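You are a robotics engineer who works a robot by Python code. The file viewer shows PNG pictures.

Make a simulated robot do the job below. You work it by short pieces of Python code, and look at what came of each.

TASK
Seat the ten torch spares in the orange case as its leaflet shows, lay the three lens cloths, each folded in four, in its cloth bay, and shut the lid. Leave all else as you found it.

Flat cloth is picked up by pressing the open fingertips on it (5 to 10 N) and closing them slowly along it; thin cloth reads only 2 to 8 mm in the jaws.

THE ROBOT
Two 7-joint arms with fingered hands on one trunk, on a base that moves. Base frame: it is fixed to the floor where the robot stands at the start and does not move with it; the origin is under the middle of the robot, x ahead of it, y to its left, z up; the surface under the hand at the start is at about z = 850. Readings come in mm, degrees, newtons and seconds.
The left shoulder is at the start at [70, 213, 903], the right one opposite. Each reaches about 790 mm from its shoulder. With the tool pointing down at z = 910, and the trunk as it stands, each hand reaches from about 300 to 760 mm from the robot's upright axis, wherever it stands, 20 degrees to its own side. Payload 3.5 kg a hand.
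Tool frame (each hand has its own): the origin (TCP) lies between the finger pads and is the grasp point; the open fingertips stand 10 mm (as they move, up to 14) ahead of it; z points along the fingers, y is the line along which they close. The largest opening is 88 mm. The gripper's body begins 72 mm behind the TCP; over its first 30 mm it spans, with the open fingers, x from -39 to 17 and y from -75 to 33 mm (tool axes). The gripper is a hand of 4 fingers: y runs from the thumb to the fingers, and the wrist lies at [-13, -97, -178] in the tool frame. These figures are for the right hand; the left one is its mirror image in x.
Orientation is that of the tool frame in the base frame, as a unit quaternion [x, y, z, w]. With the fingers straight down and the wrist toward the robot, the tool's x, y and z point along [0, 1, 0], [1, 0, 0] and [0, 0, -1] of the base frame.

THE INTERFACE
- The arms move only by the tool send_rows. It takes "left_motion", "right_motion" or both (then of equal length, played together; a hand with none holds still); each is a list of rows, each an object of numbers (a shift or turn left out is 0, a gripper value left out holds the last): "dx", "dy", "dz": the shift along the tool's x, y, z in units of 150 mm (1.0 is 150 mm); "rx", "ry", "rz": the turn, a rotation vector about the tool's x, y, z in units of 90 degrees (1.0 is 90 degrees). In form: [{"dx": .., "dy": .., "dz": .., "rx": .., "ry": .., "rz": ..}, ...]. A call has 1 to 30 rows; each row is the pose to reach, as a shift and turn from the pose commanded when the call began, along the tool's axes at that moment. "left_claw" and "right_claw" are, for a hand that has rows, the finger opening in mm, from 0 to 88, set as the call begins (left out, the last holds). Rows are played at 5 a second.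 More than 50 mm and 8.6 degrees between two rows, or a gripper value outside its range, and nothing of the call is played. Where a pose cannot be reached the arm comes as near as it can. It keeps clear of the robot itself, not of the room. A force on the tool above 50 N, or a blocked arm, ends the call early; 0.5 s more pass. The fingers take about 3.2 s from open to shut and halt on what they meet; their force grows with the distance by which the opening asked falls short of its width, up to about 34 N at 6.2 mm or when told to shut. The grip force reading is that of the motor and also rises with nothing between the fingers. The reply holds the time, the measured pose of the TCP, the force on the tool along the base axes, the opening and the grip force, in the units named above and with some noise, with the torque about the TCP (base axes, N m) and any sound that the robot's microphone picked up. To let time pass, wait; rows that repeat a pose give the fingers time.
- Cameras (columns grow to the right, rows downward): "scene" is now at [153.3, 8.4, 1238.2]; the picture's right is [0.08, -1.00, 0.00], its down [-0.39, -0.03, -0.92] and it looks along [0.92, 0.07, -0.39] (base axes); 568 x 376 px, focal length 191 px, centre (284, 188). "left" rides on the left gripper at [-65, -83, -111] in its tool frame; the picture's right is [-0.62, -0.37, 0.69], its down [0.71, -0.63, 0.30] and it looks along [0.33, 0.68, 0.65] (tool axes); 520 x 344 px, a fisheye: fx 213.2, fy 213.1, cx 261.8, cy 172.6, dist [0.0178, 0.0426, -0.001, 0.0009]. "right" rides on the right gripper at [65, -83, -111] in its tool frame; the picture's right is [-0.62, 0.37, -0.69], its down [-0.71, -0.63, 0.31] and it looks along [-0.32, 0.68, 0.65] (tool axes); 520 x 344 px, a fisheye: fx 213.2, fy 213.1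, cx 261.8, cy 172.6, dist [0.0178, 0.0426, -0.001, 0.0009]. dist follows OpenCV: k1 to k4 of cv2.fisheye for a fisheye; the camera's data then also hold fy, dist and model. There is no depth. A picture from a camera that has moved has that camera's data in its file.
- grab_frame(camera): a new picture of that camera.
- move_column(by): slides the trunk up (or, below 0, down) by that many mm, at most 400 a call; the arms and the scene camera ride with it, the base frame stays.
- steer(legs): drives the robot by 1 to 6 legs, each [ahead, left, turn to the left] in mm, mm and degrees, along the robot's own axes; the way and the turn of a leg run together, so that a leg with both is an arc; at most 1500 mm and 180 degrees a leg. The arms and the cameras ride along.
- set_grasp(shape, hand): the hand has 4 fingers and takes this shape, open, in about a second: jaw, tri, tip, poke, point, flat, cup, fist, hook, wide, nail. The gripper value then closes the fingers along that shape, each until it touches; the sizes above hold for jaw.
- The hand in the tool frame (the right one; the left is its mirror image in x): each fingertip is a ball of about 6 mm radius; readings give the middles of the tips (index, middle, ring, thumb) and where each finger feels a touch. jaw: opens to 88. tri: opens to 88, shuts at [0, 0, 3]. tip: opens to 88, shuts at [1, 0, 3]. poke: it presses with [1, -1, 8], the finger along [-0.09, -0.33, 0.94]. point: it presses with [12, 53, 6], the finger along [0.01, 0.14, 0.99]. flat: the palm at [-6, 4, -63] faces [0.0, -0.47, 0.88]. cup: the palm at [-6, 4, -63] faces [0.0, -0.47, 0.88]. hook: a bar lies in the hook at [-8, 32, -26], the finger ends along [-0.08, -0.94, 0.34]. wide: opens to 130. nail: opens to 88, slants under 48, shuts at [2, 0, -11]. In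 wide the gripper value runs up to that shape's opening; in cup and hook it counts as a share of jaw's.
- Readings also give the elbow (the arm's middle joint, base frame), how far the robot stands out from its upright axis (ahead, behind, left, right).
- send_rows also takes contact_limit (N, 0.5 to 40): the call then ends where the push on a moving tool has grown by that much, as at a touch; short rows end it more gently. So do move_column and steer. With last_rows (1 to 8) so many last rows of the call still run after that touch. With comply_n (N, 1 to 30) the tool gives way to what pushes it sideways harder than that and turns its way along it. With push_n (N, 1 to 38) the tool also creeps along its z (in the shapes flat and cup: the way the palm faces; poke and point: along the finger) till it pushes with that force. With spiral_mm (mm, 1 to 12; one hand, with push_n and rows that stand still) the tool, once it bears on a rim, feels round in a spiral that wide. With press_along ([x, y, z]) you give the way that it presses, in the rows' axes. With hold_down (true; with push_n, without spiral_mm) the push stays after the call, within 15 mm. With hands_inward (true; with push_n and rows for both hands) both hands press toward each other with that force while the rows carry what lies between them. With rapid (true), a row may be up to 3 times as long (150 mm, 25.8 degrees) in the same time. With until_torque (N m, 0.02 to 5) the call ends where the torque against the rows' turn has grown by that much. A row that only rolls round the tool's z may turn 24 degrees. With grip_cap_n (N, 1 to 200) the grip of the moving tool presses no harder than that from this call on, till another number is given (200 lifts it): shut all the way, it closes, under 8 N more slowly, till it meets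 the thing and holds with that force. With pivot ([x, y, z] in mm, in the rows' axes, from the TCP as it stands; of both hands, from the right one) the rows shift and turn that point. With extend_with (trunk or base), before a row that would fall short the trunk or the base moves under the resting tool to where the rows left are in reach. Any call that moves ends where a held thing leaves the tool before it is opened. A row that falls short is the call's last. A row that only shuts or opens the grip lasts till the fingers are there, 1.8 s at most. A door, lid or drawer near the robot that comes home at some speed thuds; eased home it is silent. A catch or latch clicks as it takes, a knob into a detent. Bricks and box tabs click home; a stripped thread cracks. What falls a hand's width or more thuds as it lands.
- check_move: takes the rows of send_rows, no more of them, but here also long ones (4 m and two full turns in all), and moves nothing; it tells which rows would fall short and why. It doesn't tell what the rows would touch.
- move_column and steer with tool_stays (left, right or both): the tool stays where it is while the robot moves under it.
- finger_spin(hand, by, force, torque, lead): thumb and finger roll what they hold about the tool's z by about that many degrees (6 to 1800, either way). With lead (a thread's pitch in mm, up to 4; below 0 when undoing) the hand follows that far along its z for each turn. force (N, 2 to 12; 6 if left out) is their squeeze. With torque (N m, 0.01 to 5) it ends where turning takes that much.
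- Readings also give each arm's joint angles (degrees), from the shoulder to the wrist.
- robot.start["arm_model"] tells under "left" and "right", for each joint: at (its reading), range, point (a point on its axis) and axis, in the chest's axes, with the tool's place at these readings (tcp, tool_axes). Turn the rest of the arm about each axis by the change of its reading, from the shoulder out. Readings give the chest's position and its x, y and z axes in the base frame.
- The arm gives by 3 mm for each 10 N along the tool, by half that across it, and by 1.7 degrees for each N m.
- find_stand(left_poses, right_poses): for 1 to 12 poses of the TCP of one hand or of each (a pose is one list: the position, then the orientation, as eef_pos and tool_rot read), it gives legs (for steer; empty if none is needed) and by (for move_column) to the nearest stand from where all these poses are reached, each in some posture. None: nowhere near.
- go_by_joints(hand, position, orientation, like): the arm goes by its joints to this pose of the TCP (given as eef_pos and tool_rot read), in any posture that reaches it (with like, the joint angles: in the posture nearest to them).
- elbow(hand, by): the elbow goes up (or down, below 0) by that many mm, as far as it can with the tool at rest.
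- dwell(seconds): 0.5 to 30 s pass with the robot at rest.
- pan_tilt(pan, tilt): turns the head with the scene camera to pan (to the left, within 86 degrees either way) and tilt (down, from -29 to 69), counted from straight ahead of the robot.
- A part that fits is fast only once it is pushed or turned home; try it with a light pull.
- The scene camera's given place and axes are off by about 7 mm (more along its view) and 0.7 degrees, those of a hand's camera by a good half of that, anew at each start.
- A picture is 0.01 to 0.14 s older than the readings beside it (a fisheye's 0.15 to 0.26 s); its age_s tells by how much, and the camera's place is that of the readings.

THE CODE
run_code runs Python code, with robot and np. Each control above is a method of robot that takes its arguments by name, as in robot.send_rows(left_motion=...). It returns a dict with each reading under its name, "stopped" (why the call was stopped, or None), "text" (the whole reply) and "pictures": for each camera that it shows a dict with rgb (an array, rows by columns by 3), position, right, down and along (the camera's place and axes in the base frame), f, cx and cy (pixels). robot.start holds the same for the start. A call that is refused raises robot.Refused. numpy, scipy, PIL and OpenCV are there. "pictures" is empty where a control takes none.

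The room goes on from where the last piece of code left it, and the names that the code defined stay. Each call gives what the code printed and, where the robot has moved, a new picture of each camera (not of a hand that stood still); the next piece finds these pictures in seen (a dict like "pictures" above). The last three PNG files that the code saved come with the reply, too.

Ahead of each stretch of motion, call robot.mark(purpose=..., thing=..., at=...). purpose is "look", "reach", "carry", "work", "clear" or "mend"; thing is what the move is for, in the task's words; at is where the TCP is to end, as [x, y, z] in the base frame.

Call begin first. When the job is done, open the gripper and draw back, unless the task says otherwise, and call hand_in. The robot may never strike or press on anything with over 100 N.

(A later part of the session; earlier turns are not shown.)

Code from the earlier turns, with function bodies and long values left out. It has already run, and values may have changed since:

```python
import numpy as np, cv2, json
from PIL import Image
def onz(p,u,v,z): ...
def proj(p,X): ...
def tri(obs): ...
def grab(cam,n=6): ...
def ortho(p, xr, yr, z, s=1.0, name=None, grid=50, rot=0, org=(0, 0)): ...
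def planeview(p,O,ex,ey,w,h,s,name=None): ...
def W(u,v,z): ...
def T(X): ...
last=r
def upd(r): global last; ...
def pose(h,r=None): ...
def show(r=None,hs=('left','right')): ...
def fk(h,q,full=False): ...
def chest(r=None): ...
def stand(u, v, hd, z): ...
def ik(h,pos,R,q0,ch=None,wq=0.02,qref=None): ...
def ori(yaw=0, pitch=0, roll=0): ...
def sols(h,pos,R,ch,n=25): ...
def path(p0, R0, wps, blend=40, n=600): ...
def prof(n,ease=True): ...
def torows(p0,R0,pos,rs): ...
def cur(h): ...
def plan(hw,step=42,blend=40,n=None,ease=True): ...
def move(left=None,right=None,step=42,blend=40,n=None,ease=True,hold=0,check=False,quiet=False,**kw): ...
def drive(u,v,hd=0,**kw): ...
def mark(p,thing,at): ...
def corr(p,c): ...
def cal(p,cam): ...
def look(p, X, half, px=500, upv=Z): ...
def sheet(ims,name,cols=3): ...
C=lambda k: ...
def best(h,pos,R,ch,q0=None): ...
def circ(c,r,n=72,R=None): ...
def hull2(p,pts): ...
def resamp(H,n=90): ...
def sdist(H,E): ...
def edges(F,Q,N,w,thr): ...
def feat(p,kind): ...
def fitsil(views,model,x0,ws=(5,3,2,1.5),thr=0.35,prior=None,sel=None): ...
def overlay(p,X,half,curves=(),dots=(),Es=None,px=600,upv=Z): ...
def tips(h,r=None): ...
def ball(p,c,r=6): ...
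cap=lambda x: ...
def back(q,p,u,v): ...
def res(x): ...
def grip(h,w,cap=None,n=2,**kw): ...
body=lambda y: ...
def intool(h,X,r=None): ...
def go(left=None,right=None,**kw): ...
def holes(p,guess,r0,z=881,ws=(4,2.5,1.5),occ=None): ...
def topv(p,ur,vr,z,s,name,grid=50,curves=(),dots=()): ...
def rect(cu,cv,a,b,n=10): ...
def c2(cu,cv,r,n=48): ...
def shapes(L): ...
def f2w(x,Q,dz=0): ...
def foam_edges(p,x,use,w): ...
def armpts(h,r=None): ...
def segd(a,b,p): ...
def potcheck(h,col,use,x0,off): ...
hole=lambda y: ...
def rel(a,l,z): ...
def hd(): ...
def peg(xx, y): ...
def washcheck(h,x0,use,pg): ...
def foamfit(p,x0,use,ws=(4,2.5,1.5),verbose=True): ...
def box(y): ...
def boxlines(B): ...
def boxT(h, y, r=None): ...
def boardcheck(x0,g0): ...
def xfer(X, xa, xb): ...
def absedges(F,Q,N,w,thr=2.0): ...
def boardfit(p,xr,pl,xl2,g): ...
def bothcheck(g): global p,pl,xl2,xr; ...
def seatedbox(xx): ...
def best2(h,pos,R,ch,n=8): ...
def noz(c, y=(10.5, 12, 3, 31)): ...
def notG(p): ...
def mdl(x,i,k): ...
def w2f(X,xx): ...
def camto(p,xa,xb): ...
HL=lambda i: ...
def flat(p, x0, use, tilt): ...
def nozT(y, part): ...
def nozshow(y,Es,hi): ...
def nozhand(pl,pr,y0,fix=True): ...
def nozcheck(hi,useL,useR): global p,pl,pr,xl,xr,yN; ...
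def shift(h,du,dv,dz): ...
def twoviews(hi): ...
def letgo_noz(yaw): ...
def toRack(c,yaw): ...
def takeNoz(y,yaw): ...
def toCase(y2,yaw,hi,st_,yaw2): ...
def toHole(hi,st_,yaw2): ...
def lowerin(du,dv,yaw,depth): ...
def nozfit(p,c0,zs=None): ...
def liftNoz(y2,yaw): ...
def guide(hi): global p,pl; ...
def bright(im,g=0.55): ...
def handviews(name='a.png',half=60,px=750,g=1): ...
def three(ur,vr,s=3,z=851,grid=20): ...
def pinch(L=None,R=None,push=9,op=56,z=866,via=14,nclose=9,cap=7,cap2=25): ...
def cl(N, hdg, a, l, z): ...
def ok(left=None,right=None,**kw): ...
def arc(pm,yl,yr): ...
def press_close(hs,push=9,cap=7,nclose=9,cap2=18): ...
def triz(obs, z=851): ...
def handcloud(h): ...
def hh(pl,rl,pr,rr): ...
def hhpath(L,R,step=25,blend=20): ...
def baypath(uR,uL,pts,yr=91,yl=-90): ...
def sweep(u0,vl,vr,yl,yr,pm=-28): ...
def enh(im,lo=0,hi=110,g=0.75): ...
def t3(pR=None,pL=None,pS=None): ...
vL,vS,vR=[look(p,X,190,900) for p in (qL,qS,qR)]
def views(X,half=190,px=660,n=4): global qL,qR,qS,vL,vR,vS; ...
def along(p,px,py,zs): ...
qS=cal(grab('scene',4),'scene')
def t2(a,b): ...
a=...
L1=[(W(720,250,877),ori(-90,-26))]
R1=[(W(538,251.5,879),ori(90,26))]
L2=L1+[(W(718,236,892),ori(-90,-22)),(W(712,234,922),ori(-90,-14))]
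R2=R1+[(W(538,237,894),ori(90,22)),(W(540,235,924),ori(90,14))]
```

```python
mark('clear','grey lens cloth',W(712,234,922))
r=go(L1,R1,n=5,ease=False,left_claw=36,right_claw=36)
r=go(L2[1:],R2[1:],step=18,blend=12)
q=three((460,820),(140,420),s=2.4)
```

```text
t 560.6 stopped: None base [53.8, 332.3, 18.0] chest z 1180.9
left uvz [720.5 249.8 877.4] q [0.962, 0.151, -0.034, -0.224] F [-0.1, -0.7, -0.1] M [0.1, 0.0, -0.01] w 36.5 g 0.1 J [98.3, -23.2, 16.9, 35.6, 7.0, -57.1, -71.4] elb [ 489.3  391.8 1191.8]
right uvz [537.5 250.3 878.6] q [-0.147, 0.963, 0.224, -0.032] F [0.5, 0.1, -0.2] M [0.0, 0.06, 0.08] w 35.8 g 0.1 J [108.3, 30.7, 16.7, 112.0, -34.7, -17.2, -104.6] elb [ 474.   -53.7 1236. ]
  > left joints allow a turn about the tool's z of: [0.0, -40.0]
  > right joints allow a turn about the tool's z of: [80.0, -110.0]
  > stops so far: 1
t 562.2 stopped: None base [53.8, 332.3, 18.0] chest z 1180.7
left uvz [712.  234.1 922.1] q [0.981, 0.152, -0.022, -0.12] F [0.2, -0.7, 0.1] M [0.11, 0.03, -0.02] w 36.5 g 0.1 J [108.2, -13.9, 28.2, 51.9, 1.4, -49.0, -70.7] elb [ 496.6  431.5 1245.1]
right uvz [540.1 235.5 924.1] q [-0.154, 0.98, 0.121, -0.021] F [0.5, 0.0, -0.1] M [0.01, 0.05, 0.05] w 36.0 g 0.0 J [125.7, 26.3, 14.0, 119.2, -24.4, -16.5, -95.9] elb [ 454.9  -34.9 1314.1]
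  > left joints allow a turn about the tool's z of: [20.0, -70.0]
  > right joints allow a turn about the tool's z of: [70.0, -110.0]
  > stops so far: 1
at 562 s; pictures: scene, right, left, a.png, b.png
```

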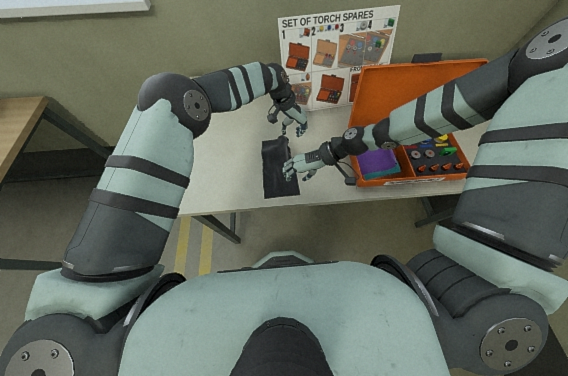

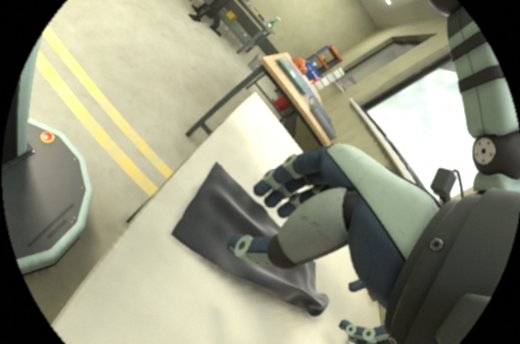

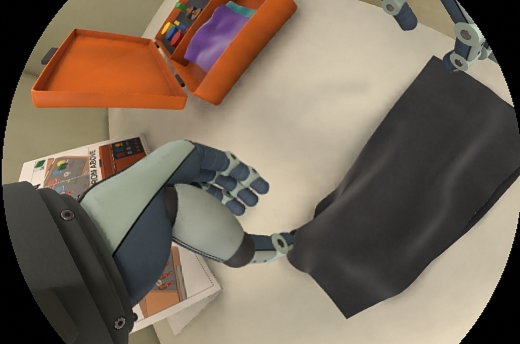

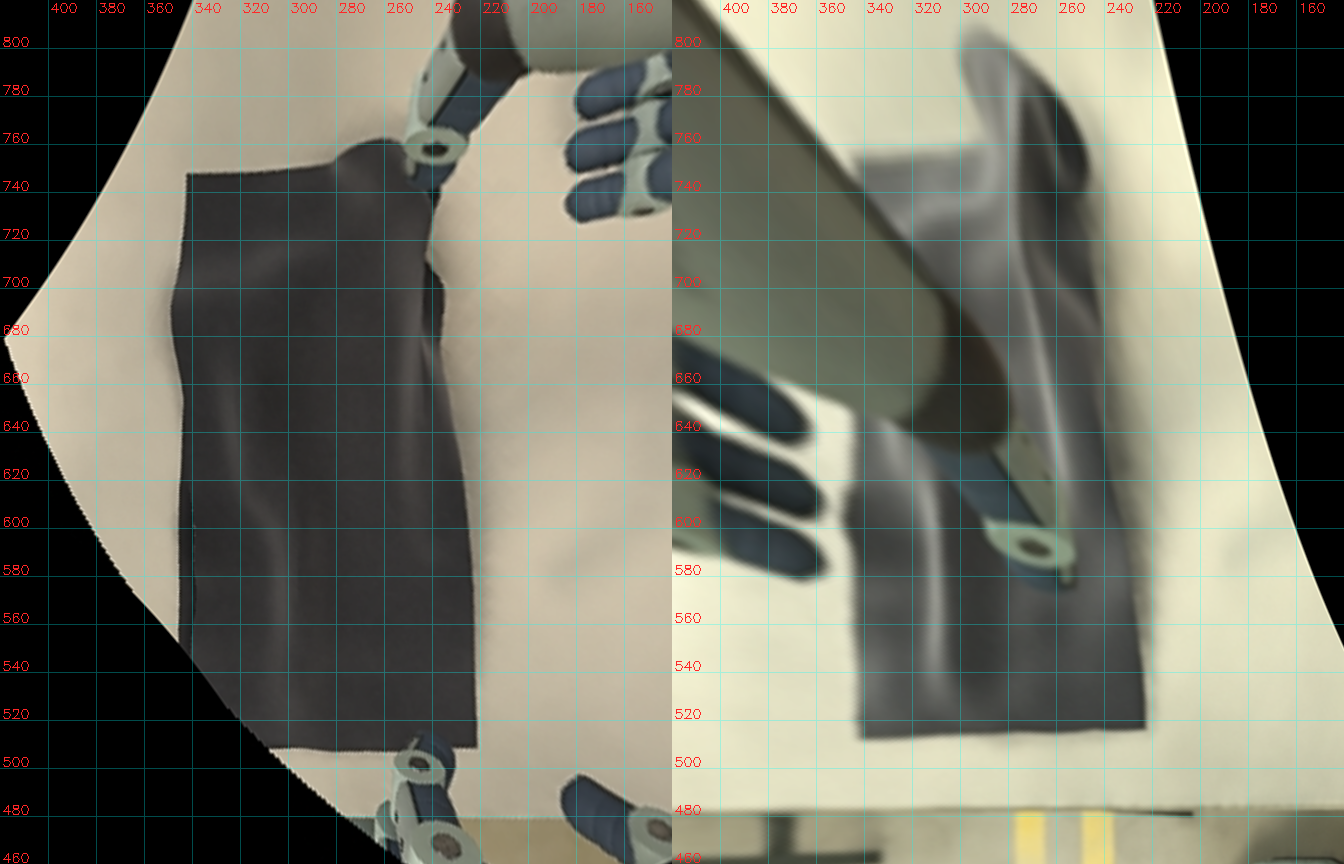

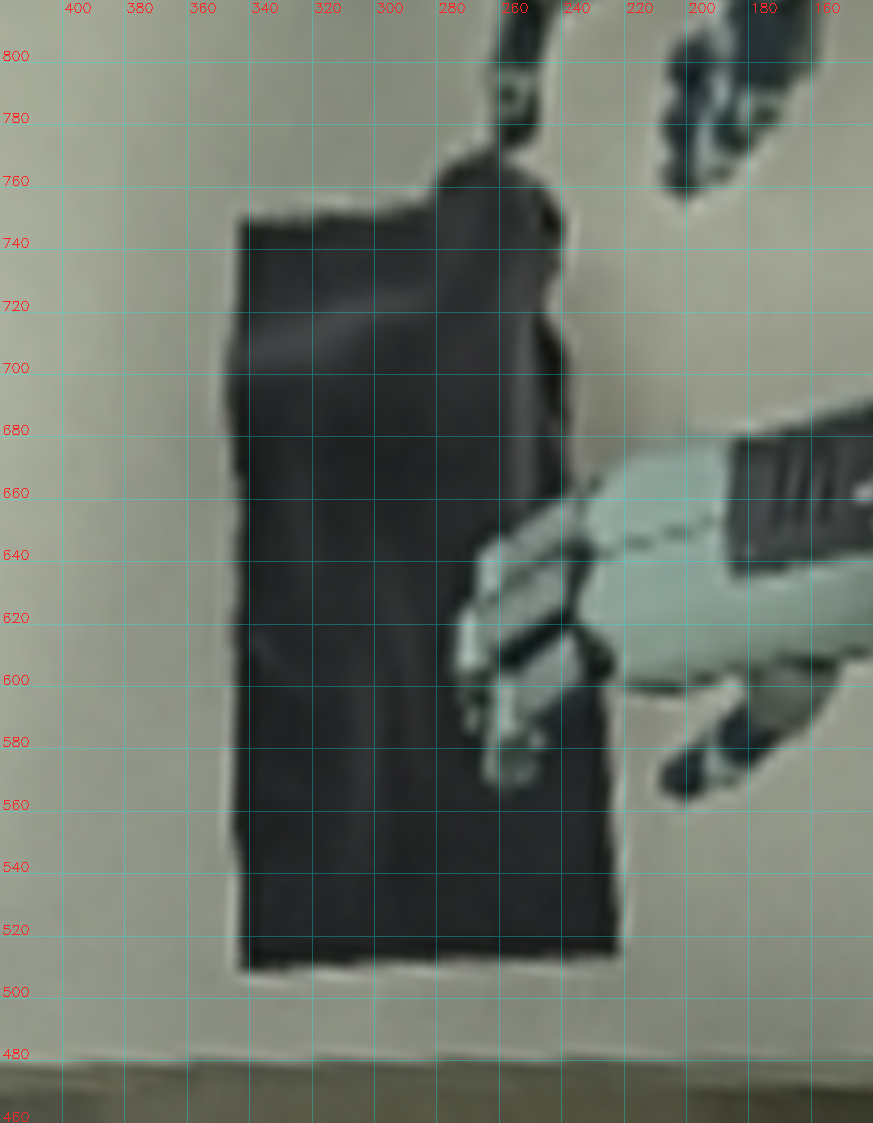

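```python
views(W(725,285,860),half=90,px=800,n=6)
Image.fromarray(enh(vL['rgb'],20,110)).save('a.png'); sheet([enh(vS['rgb'],10,90),enh(vR['rgb'],20,170)],'b.png',2)
```

```text
at 562 s; pictures: a.png, b.png
```

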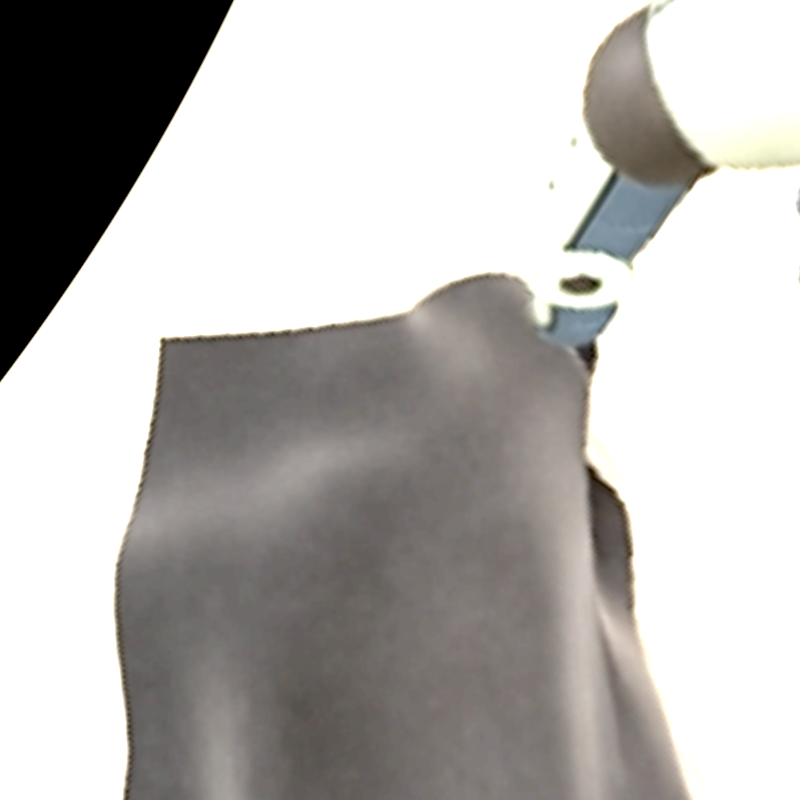

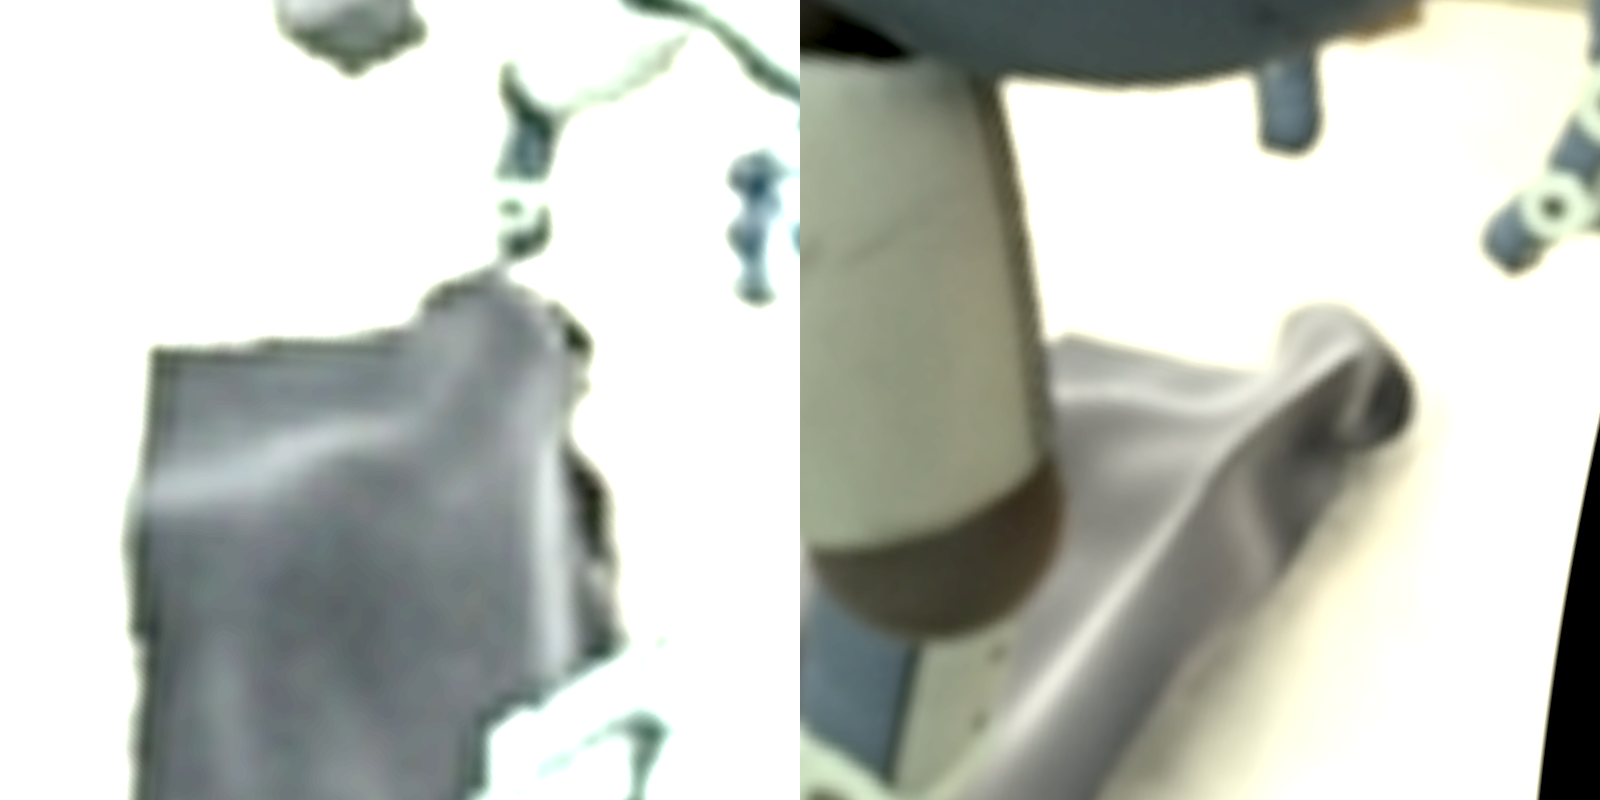

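```python
L=[(W(690,300,925),ori(-45,-5)),(W(631,321,900),ori(0,0))]
R=[(W(578,232,927),ori(135,5)),(W(631,249,902),ori(178,0))]
print(ok(L,R,step=25,blend=25)); print(np.round(hhpath(L,R,25,25)))
L2=L+[(W(631,321,866),ori(0,0))]; R2=R+[(W(631,249,868),ori(178,0))]
print(ok(L2,R2,step=25,blend=25)); print(np.round(hhpath(L2,R2,25,25)))
for d in (66,68,70,72,74):
    print(d,hh(W(631,249+d,866),ori(0,0),W(631,249,868),ori(178,0)))
ch=stand(152,300,0.3,1181)
print(best2('left',W(631,321,866),ori(0,0),ch)); print(best2('right',W(631,249,868),ori(178,0),ch))
```

```text
['every row is in reach']
[60. 54. 48. 42. 37. 32. 29. 26. 23. 21. 18. 13.  8.  4.  3.  4.  6.  9.
 12. 14. 13. 12. 12.]
['every row is in reach']
[60. 54. 47. 42. 37. 32. 28. 25. 22. 20. 18. 12.  7.  4.  3.  4.  7. 10.
 13. 14. 12. 12. 12. 12.]
66 (6.3, [-0.0, 3.0, -94.0], [-20.0, 3.0, -94.0])
68 (8.2, [-0.0, 3.0, -94.0], [-20.0, 3.0, -94.0])
70 (10.2, [-0.0, 3.0, -94.0], [-20.0, 3.0, -94.0])
72 (12.2, [-0.0, 3.0, -94.0], [-20.0, 3.0, -94.0])
74 (14.2, [-0.0, 3.0, -94.0], [-20.0, 3.0, -94.0])
(h, pos, R, ch, n=8)
([112.0, -2.0, 46.0, 106.0, 51.0, 26.0, 15.0], 0.0, [498.6, 481.0, 1273.1])
([99.0, -11.0, 9.0, 48.0, -32.0, -85.0, -131.0], 0.0, [510.2, 148.9, 1196.5])
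at 562 s; pictures: scene
```

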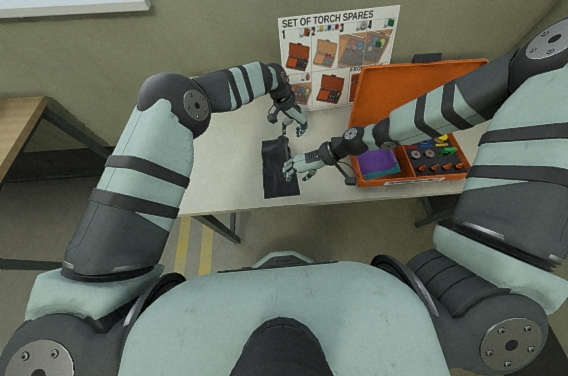

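```python
L=[(W(692,296,925),ori(-50,-6)),(W(655,335,912),ori(-15,0)),(W(631,322,890),ori(0,0))]
R=[(W(570,228,927),ori(130,6)),(W(607,232,914),ori(163,0)),(W(631,249,892),ori(178,0))]
print(ok(L,R,step=30,blend=22)); print(np.round(hhpath(L,R,30,22)))
L2=L+[(W(631,322,868),ori(0,0))]; R2=R+[(W(631,249,870),ori(178,0))]
print(ok(L2,R2,step=30,blend=22)); print(np.round(hhpath(L2,R2,30,22)))
```

```text
['every row is in reach']
[60. 53. 47. 42. 37. 34. 31. 28. 25. 20. 17. 14. 12. 12. 13. 13. 13. 18.
 17. 13.]
['every row is in reach']
[60. 53. 46. 41. 36. 33. 30. 28. 24. 19. 15. 13. 12. 12. 13. 13. 16. 17.
 13. 13.]
at 562 s; pictures: scene
```

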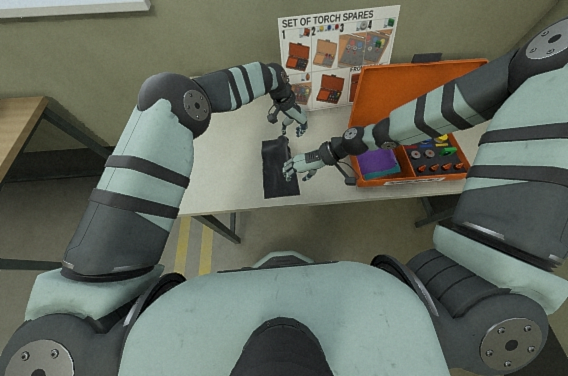

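```python
L=[(W(692,296,925),ori(-50,-6)),(W(655,335,912),ori(-15,0)),(W(631,322,892),ori(0,0)),(W(631,322,868),ori(0,0))]
R=[(W(572,228,927),ori(130,6)),(W(611,232,914),ori(163,0)),(W(636,249,894),ori(178,0)),(W(636,249,871),ori(178,0))]
print(np.round(hhpath(L,R,30,22)))
mark('reach','grey lens cloth',W(631,322,868))
r=go(L,R,step=30,blend=22,left_claw=56,right_claw=56)
q=three((460,820),(140,420),s=2.4)
```

```text
[60. 52. 46. 40. 36. 32. 29. 27. 23. 18. 15. 13. 13. 14. 15. 15. 20. 16.
 13. 13.]
t 567.4 stopped: None base [53.8, 332.3, 18.0] chest z 1181.2
left uvz [631.4 321.4 867.4] q [0.592, 0.806, 0.002, 0.002] F [0.0, -0.3, -0.1] M [0.03, -0.01, 0.01] w 54.7 g 0.0 J [115.0, -5.1, 42.6, 108.0, 47.9, 25.2, 18.5] elb [ 493.5  470.3 1285. ]
right uvz [636.4 249.3 871.4] q [0.797, -0.604, 0.0, 0.004] F [0.6, -0.1, 0.2] M [0.02, 0.05, -0.02] w 56.6 g 0.2 J [99.1, -10.9, 9.9, 47.8, -31.9, -86.5, -131.6] elb [ 509.7  150.2 1199. ]
  > left joints allow a turn about the tool's z of: [160.0, -40.0]
  > right joints allow a turn about the tool's z of: [160.0, -60.0]
  > stops so far: 1
at 567 s; pictures: scene, right, left, a.png, b.png
```

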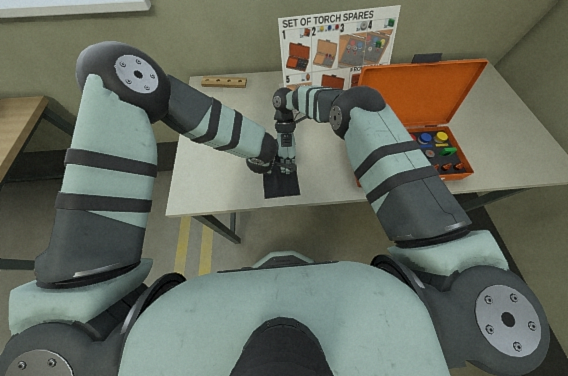

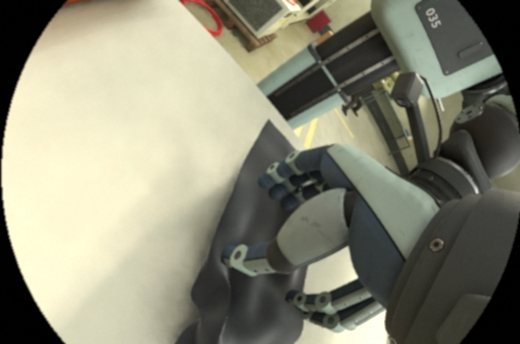

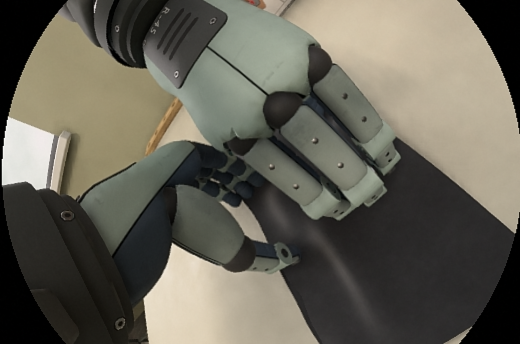

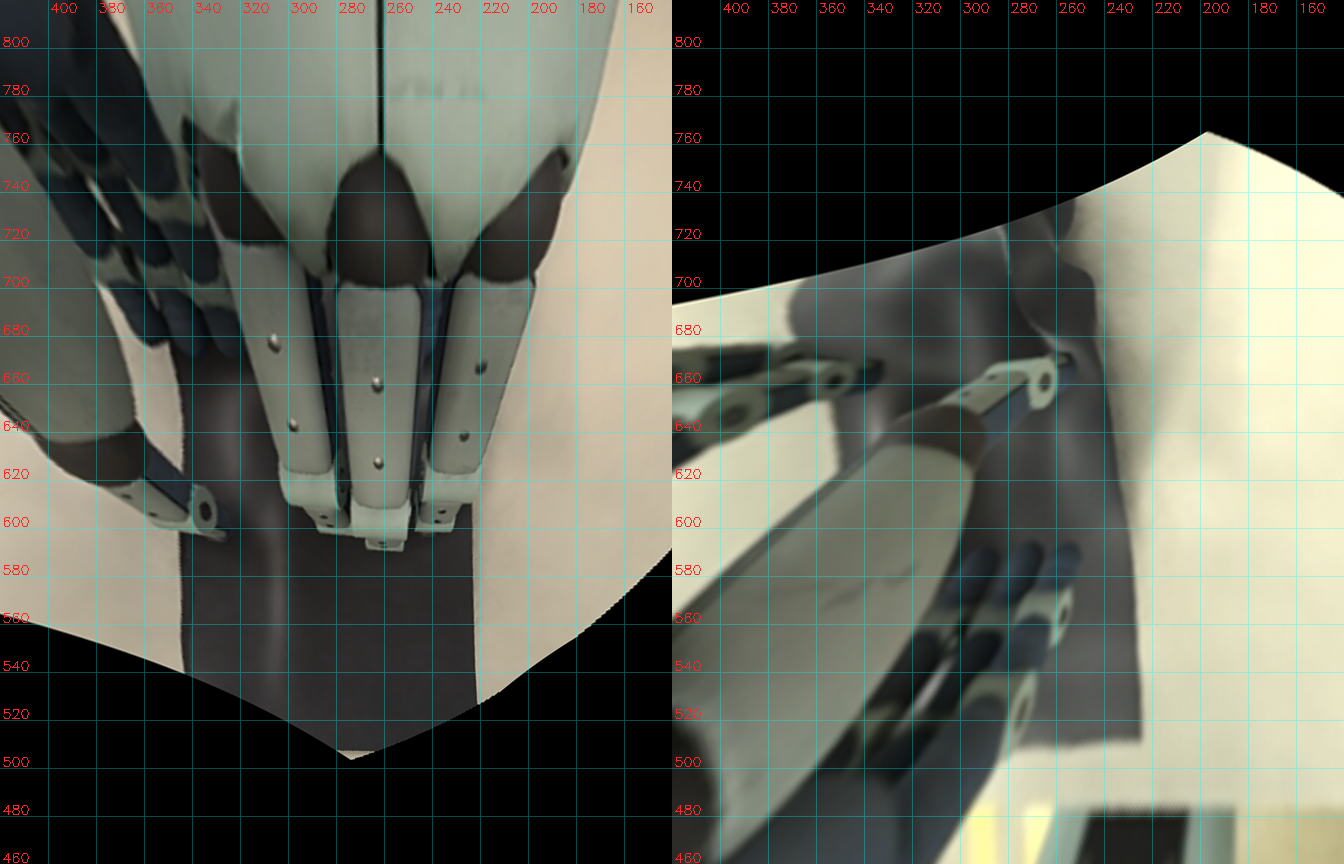

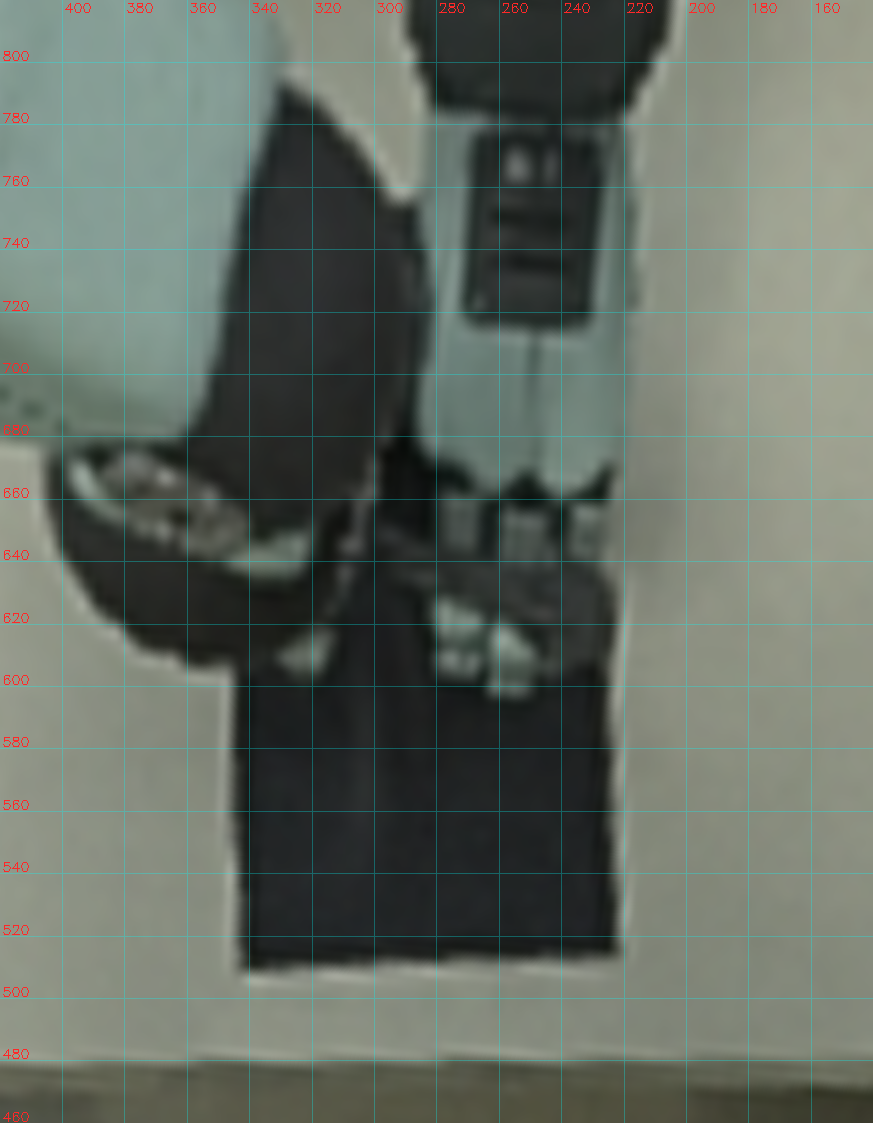

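```python
mark('work','grey lens cloth',W(631,322,860))
r=press_close(['left','right'])
handviews('a.png',half=70,px=750,g=1.5)
```

```text
t 568.9 stopped: None base [53.8, 332.3, 18.0] chest z 1181.1
left uvz [632.5 321.5 859.3] q [0.592, 0.806, 0.002, 0.003] F [0.3, 0.4, 11.8] M [0.06, 0.12, 0.06] w 55.0 g 0.1 J [113.4, -5.5, 41.7, 106.6, 47.1, 25.8, 17.9] elb [ 495.8  468.3 1277.9]
right uvz [636.1 249.2 862.9] q [0.797, -0.604, 0.003, 0.001] F [0.5, 0.0, 8.8] M [0.06, -0.03, -0.04] w 56.4 g 0.1 J [97.3, -11.1, 9.3, 45.9, -31.6, -86.3, -132.2] elb [ 510.   151.2 1190.1]
  > left joints allow a turn about the tool's z of: [160.0, -40.0]
  > right joints allow a turn about the tool's z of: [160.0, -60.0]
  > stops so far: 1
[[[-5.2, 34.5, 3.0], [9.0, 33.7, 2.6], [23.0, 33.7, -0.3], [0.3, -34.8, 2.1]], [[5.0, 34.2, 3.5], [-8.7, 33.9, 2.8], [-22.8, 34.0, -0.1], [0.1, -34.4, 3.0]]]
t 573.6 stopped: None base [53.8, 332.3, 18.0] chest z 1181.1
left uvz [632.2 320.8 859.7] q [0.592, 0.806, 0.003, 0.004] F [-0.6, -1.4, 10.4] M [0.0, 0.13, 0.04] w 0.0 g 7.2 J [113.6, -5.5, 41.7, 106.7, 47.0, 25.9, 17.9] elb [ 495.6  467.4 1278.1]
right uvz [636.7 250.4 863. ] q [0.798, -0.603, 0.003, -0.003] F [0.8, 1.5, 7.4] M [0.04, -0.05, -0.01] w 0.7 g 6.6 J [97.6, -11.3, 9.0, 46.4, -31.9, -85.6, -132.0] elb [ 510.2  152.1 1191. ]
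  > left joints allow a turn about the tool's z of: [160.0, -40.0]
  > right joints allow a turn about the tool's z of: [160.0, -60.0]
  > stops so far: 1
t 574.5 stopped: None base [53.8, 332.3, 18.0] chest z 1181.0
left uvz [632.1 321.3 859.9] q [0.591, 0.806, 0.002, 0.004] F [1.1, -0.3, 8.9] M [0.05, 0.1, 0.05] w 0.0 g 17.8 J [113.6, -5.5, 41.7, 106.8, 47.1, 25.9, 18.1] elb [ 495.6  467.4 1278.1]
right uvz [636.4 250.8 863. ] q [0.798, -0.603, 0.003, -0.002] F [-0.1, 1.4, 8.1] M [0.03, 0.0, 0.01] w 0.0 g 18.5 J [97.6, -11.3, 9.1, 46.4, -31.9, -85.8, -132.0] elb [ 510.2  152.1 1191. ]
  > left joints allow a turn about the tool's z of: [160.0, -40.0]
  > right joints allow a turn about the tool's z of: [160.0, -60.0]
  > stops so far: 1
[[[-5.5, 0.9, 3.0], [6.9, -0.2, 3.0], [23.3, -1.5, 0.2], [-0.6, -12.7, 1.9]], [[5.7, 0.3, 2.8], [-10.1, 2.9, 3.7], [-24.2, -2.3, -0.4], [-0.2, -12.2, 2.1]]]
at 575 s; pictures: scene, right, left, a.png
```

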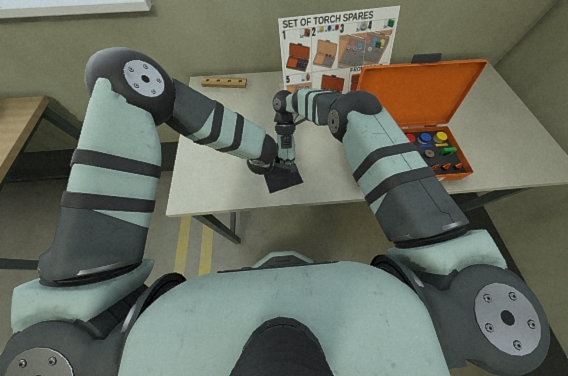

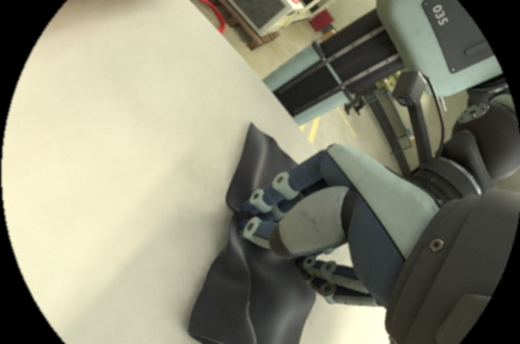

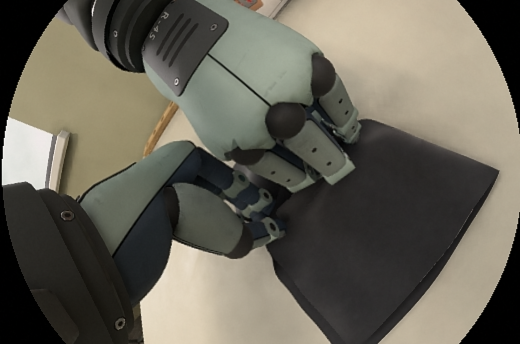

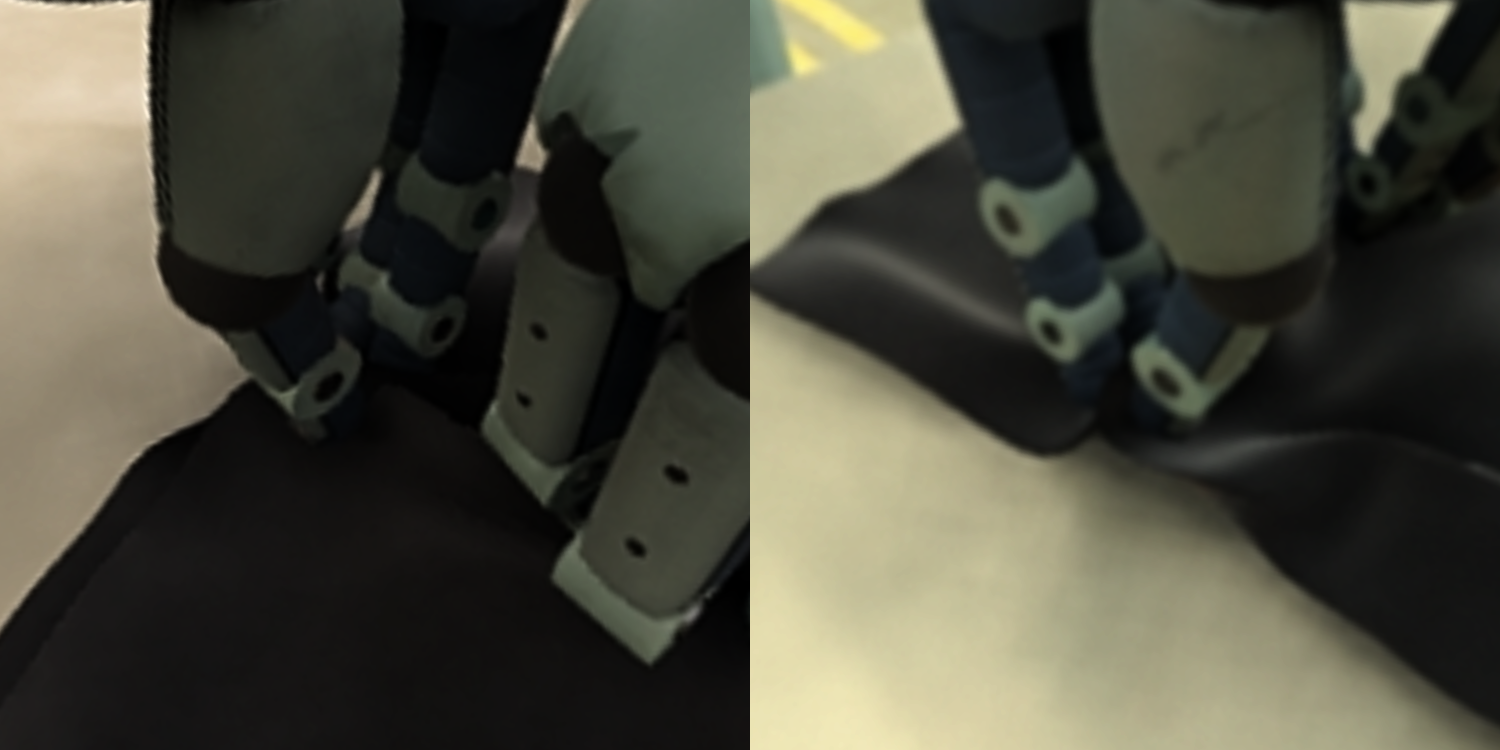

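```python
mark('work','grey lens cloth',W(632,321,900))
r=go([(W(632,321.5,900),ori(0,0))],[(W(636.5,250,903),ori(178,0))],step=8)
print(r['left_fingertips'],r['right_fingertips'])
views(W(632,285,875),half=130,px=750,n=5)
sheet([enh(vL['rgb'],10,130),enh(vR['rgb'],20,190)],'a.png',2); Image.fromarray(enh(vS['rgb'],5,110)).save('b.png')
```

```text
t 576.5 stopped: None base [53.8, 332.3, 18.0] chest z 1181.4
left uvz [631.8 321.2 895.4] q [0.588, 0.809, -0.003, -0.002] F [0.7, -0.8, -0.6] M [0.03, 0.0, 0.02] w 0.0 g 17.8 J [119.5, -3.9, 44.8, 109.8, 49.1, 20.8, 19.0] elb [ 484.3  475.2 1308. ]
right uvz [637.3 248.5 899.5] q [0.797, -0.604, -0.001, 0.004] F [-0.1, 0.7, -0.1] M [-0.01, 0.06, 0.01] w 0.0 g 18.2 J [103.1, -9.8, 11.7, 50.5, -33.0, -88.2, -129.9] elb [ 509.2  145.1 1218.9]
  > left joints allow a turn about the tool's z of: [160.0, -50.0]
  > right joints allow a turn about the tool's z of: [160.0, -60.0]
  > stops so far: 1
[[-5.5, 0.9, 3.0], [9.1, 0.2, 4.7], [23.3, -1.5, 0.2], [-0.6, -12.7, 1.9]] [[4.1, 0.8, 2.8], [-10.5, 0.7, 2.4], [-23.7, -2.0, 1.1], [0.4, -12.1, 3.4]]
at 577 s; pictures: scene, right, left, a.png, b.png
```

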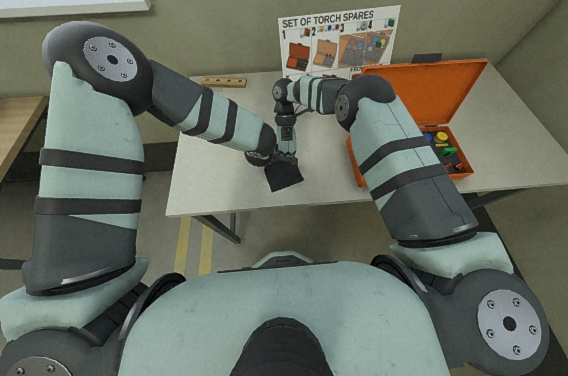

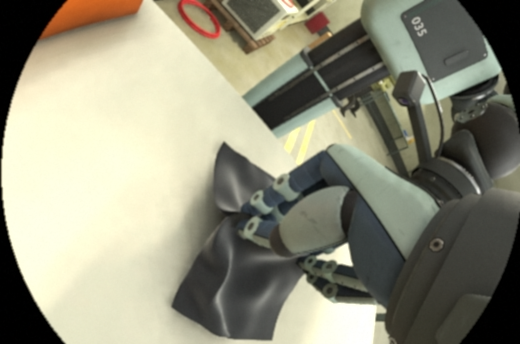

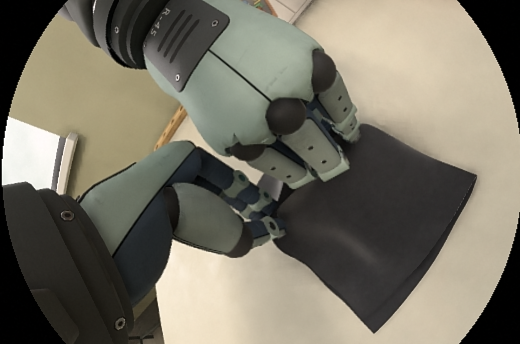

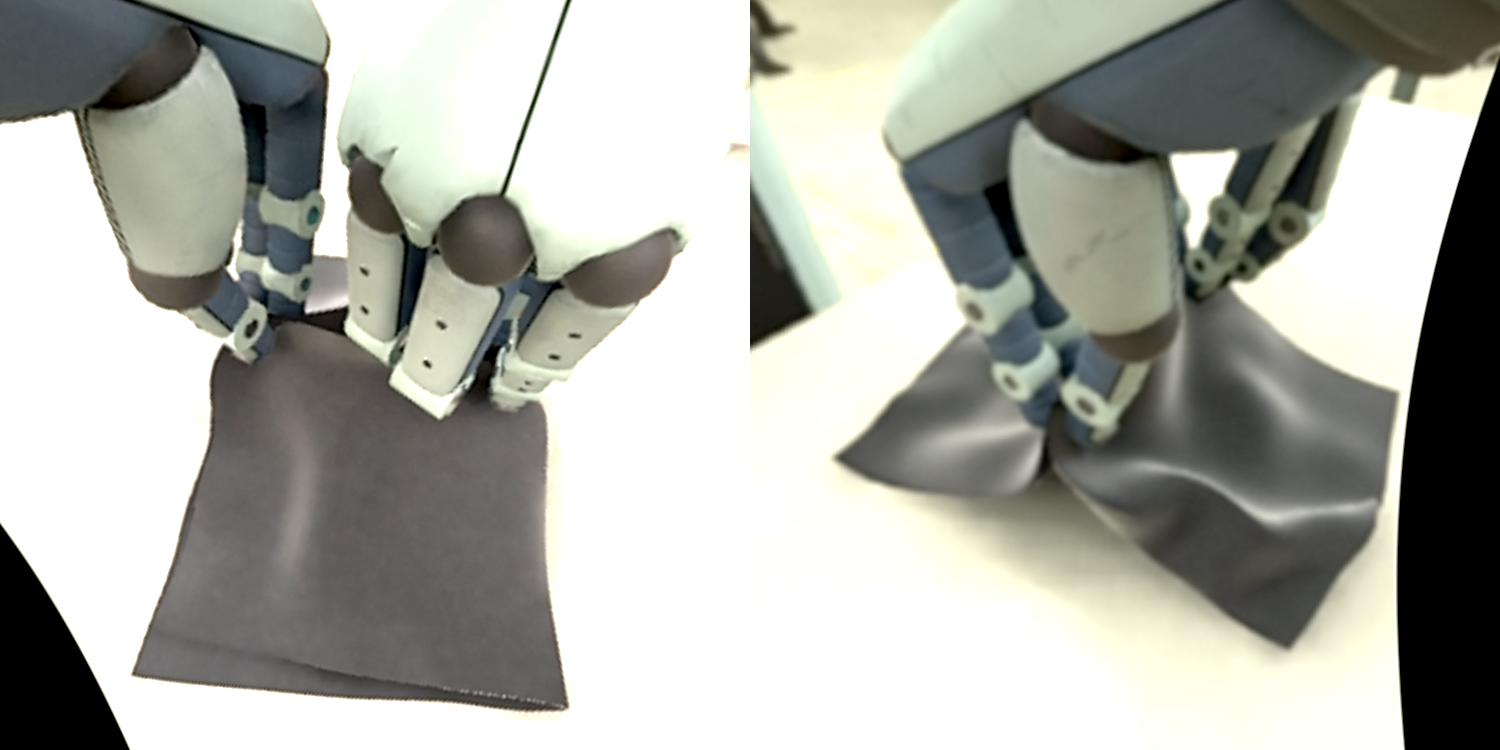

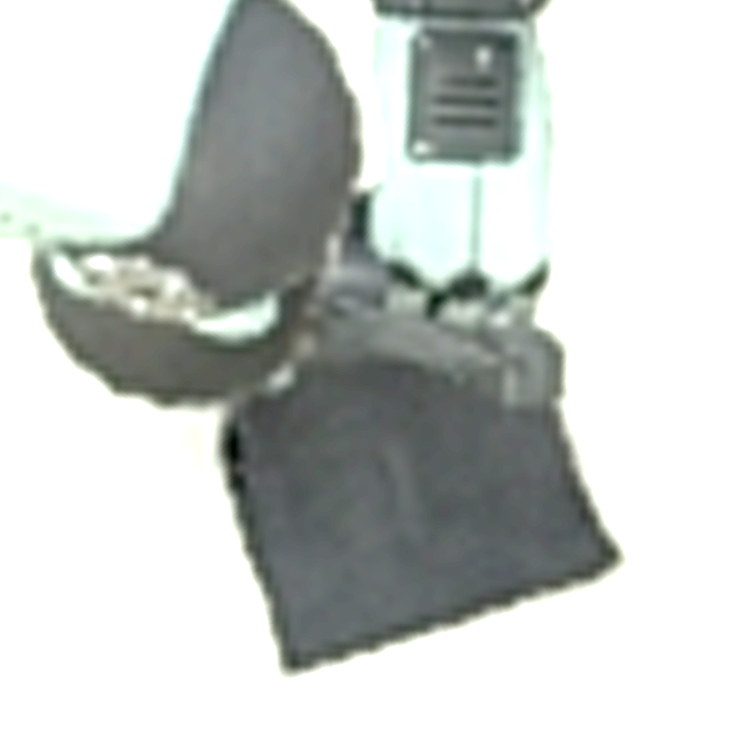

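```python
qL=cal(grab('left',10),'left'); qR=cal(grab('right',10),'right')
a=look(qL,W(600,330,875),55,900)['rgb']; b=look(qR,W(680,320,870),70,900)['rgb']
sheet([enh(a,25,95),enh(b,30,170)],'a.png',2)
Image.fromarray(enh(topv(qL,(500,680),(190,380),853,4.5,None,grid=20),20,120)).save('b.png')
```

```text
at 577 s; pictures: a.png, b.png
```

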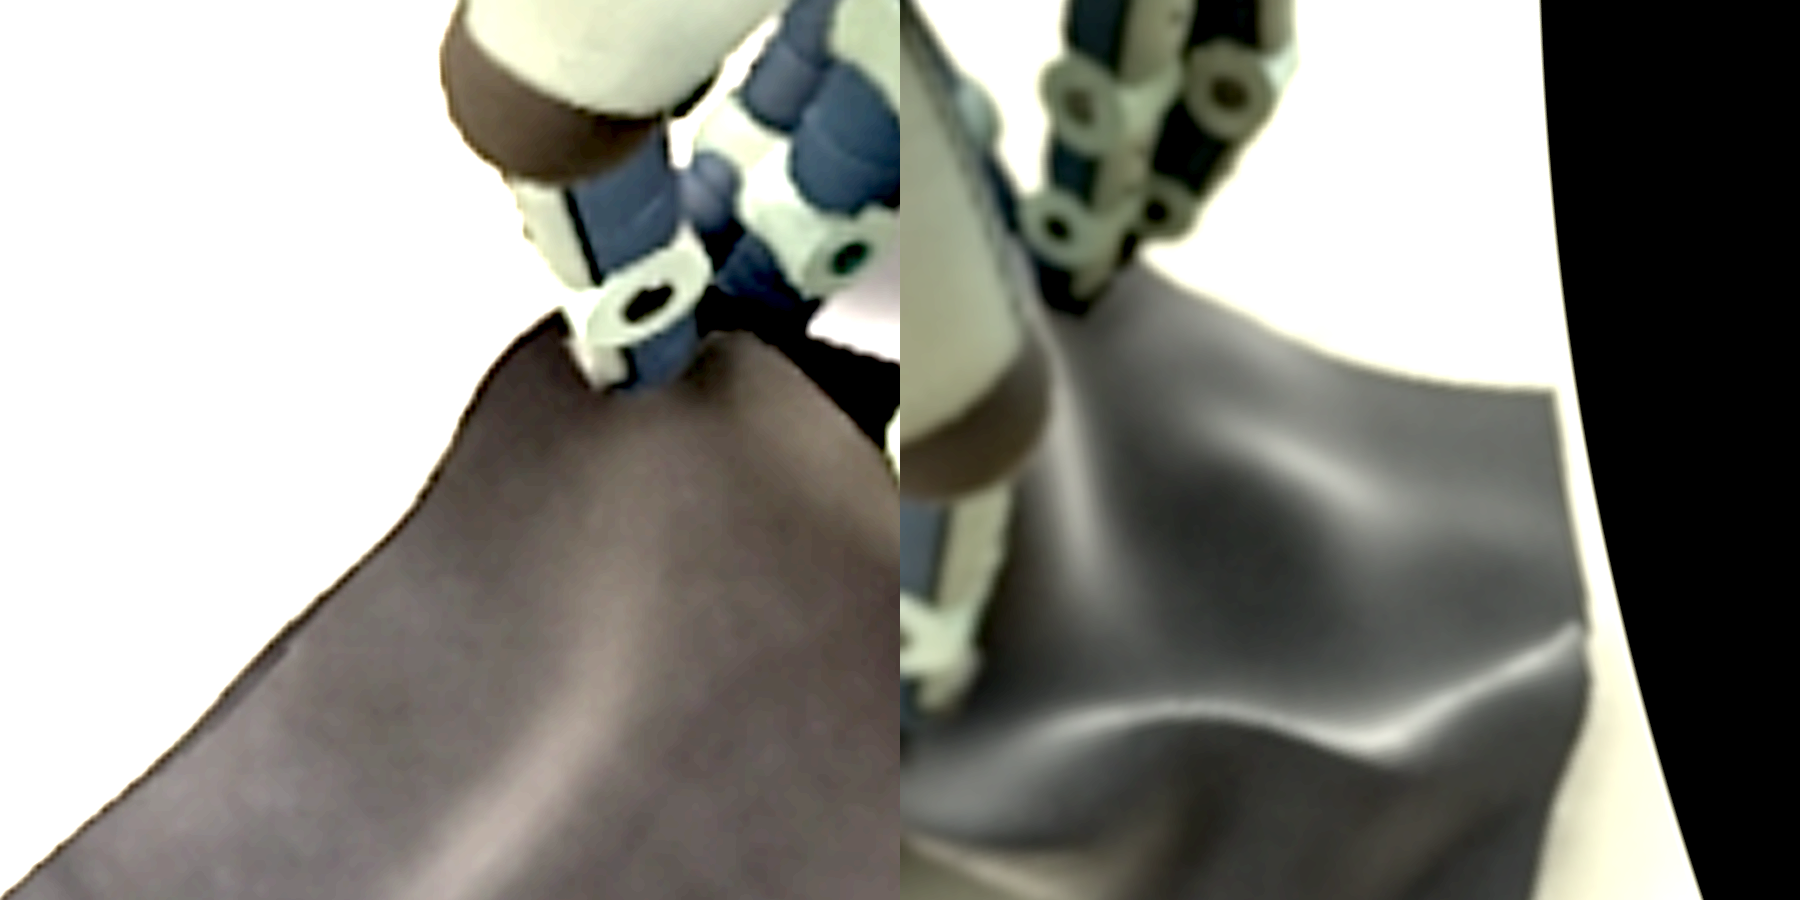

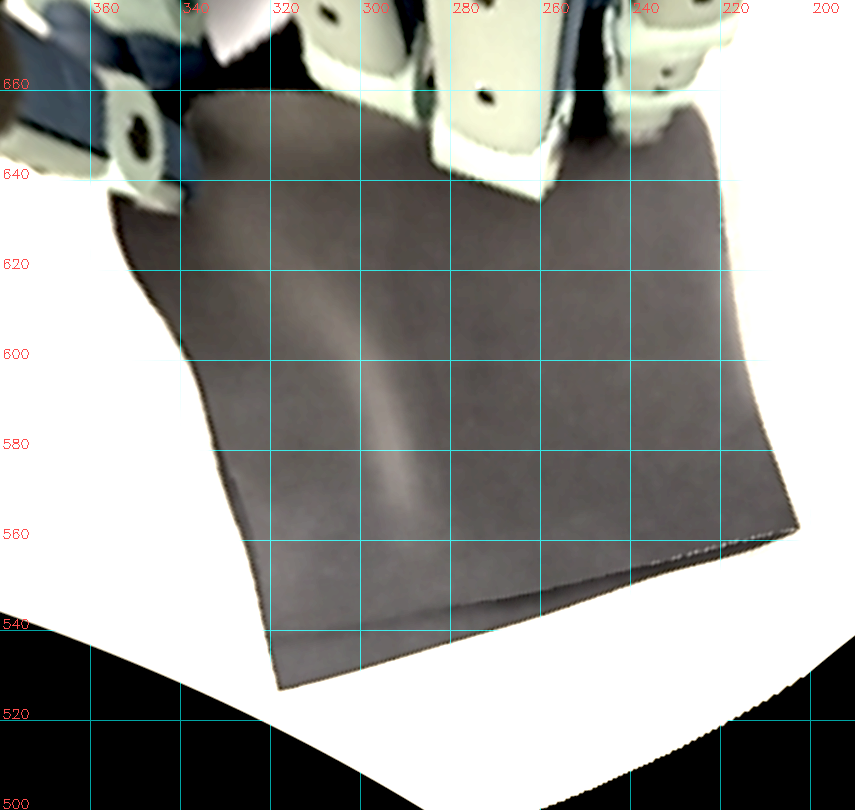

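```python
mark('work','grey lens cloth',W(632,321,935))
r=go([(W(632,321.5,935),ori(0,0))],[(W(636.5,250,938),ori(178,0))],step=12)
views(W(632,285,885),half=130,px=750,n=6)
sheet([enh(vL['rgb'],10,130),enh(vR['rgb'],20,190)],'a.png',2)
sheet([enh(topv(qL,(500,680),(190,380),853,4.5,None,grid=20),20,120),enh(topv(qS,(500,680),(190,380),853,4.5,None,grid=20),5,100)],'b.png',2)
```

```text
t 578.3 stopped: None base [53.8, 332.3, 18.0] chest z 1181.4
left uvz [632.  321.9 935.1] q [0.591, 0.806, 0.0, 0.0] F [0.3, -0.5, -0.7] M [0.01, -0.04, 0.0] w 0.0 g 18.1 J [125.6, -1.7, 47.4, 112.5, 50.1, 16.6, 18.5] elb [ 470.6  484.8 1336.9]
right uvz [636.2 249.7 937.8] q [0.797, -0.604, -0.002, -0.002] F [0.1, 0.3, 0.2] M [0.02, 0.05, -0.02] w 0.0 g 18.5 J [109.0, -8.5, 14.0, 55.0, -34.4, -89.2, -127.9] elb [ 504.3  140.3 1250.1]
  > left joints allow a turn about the tool's z of: [160.0, -50.0]
  > right joints allow a turn about the tool's z of: [160.0, -40.0]
  > stops so far: 1
at 579 s; pictures: scene, right, left, a.png, b.png
```

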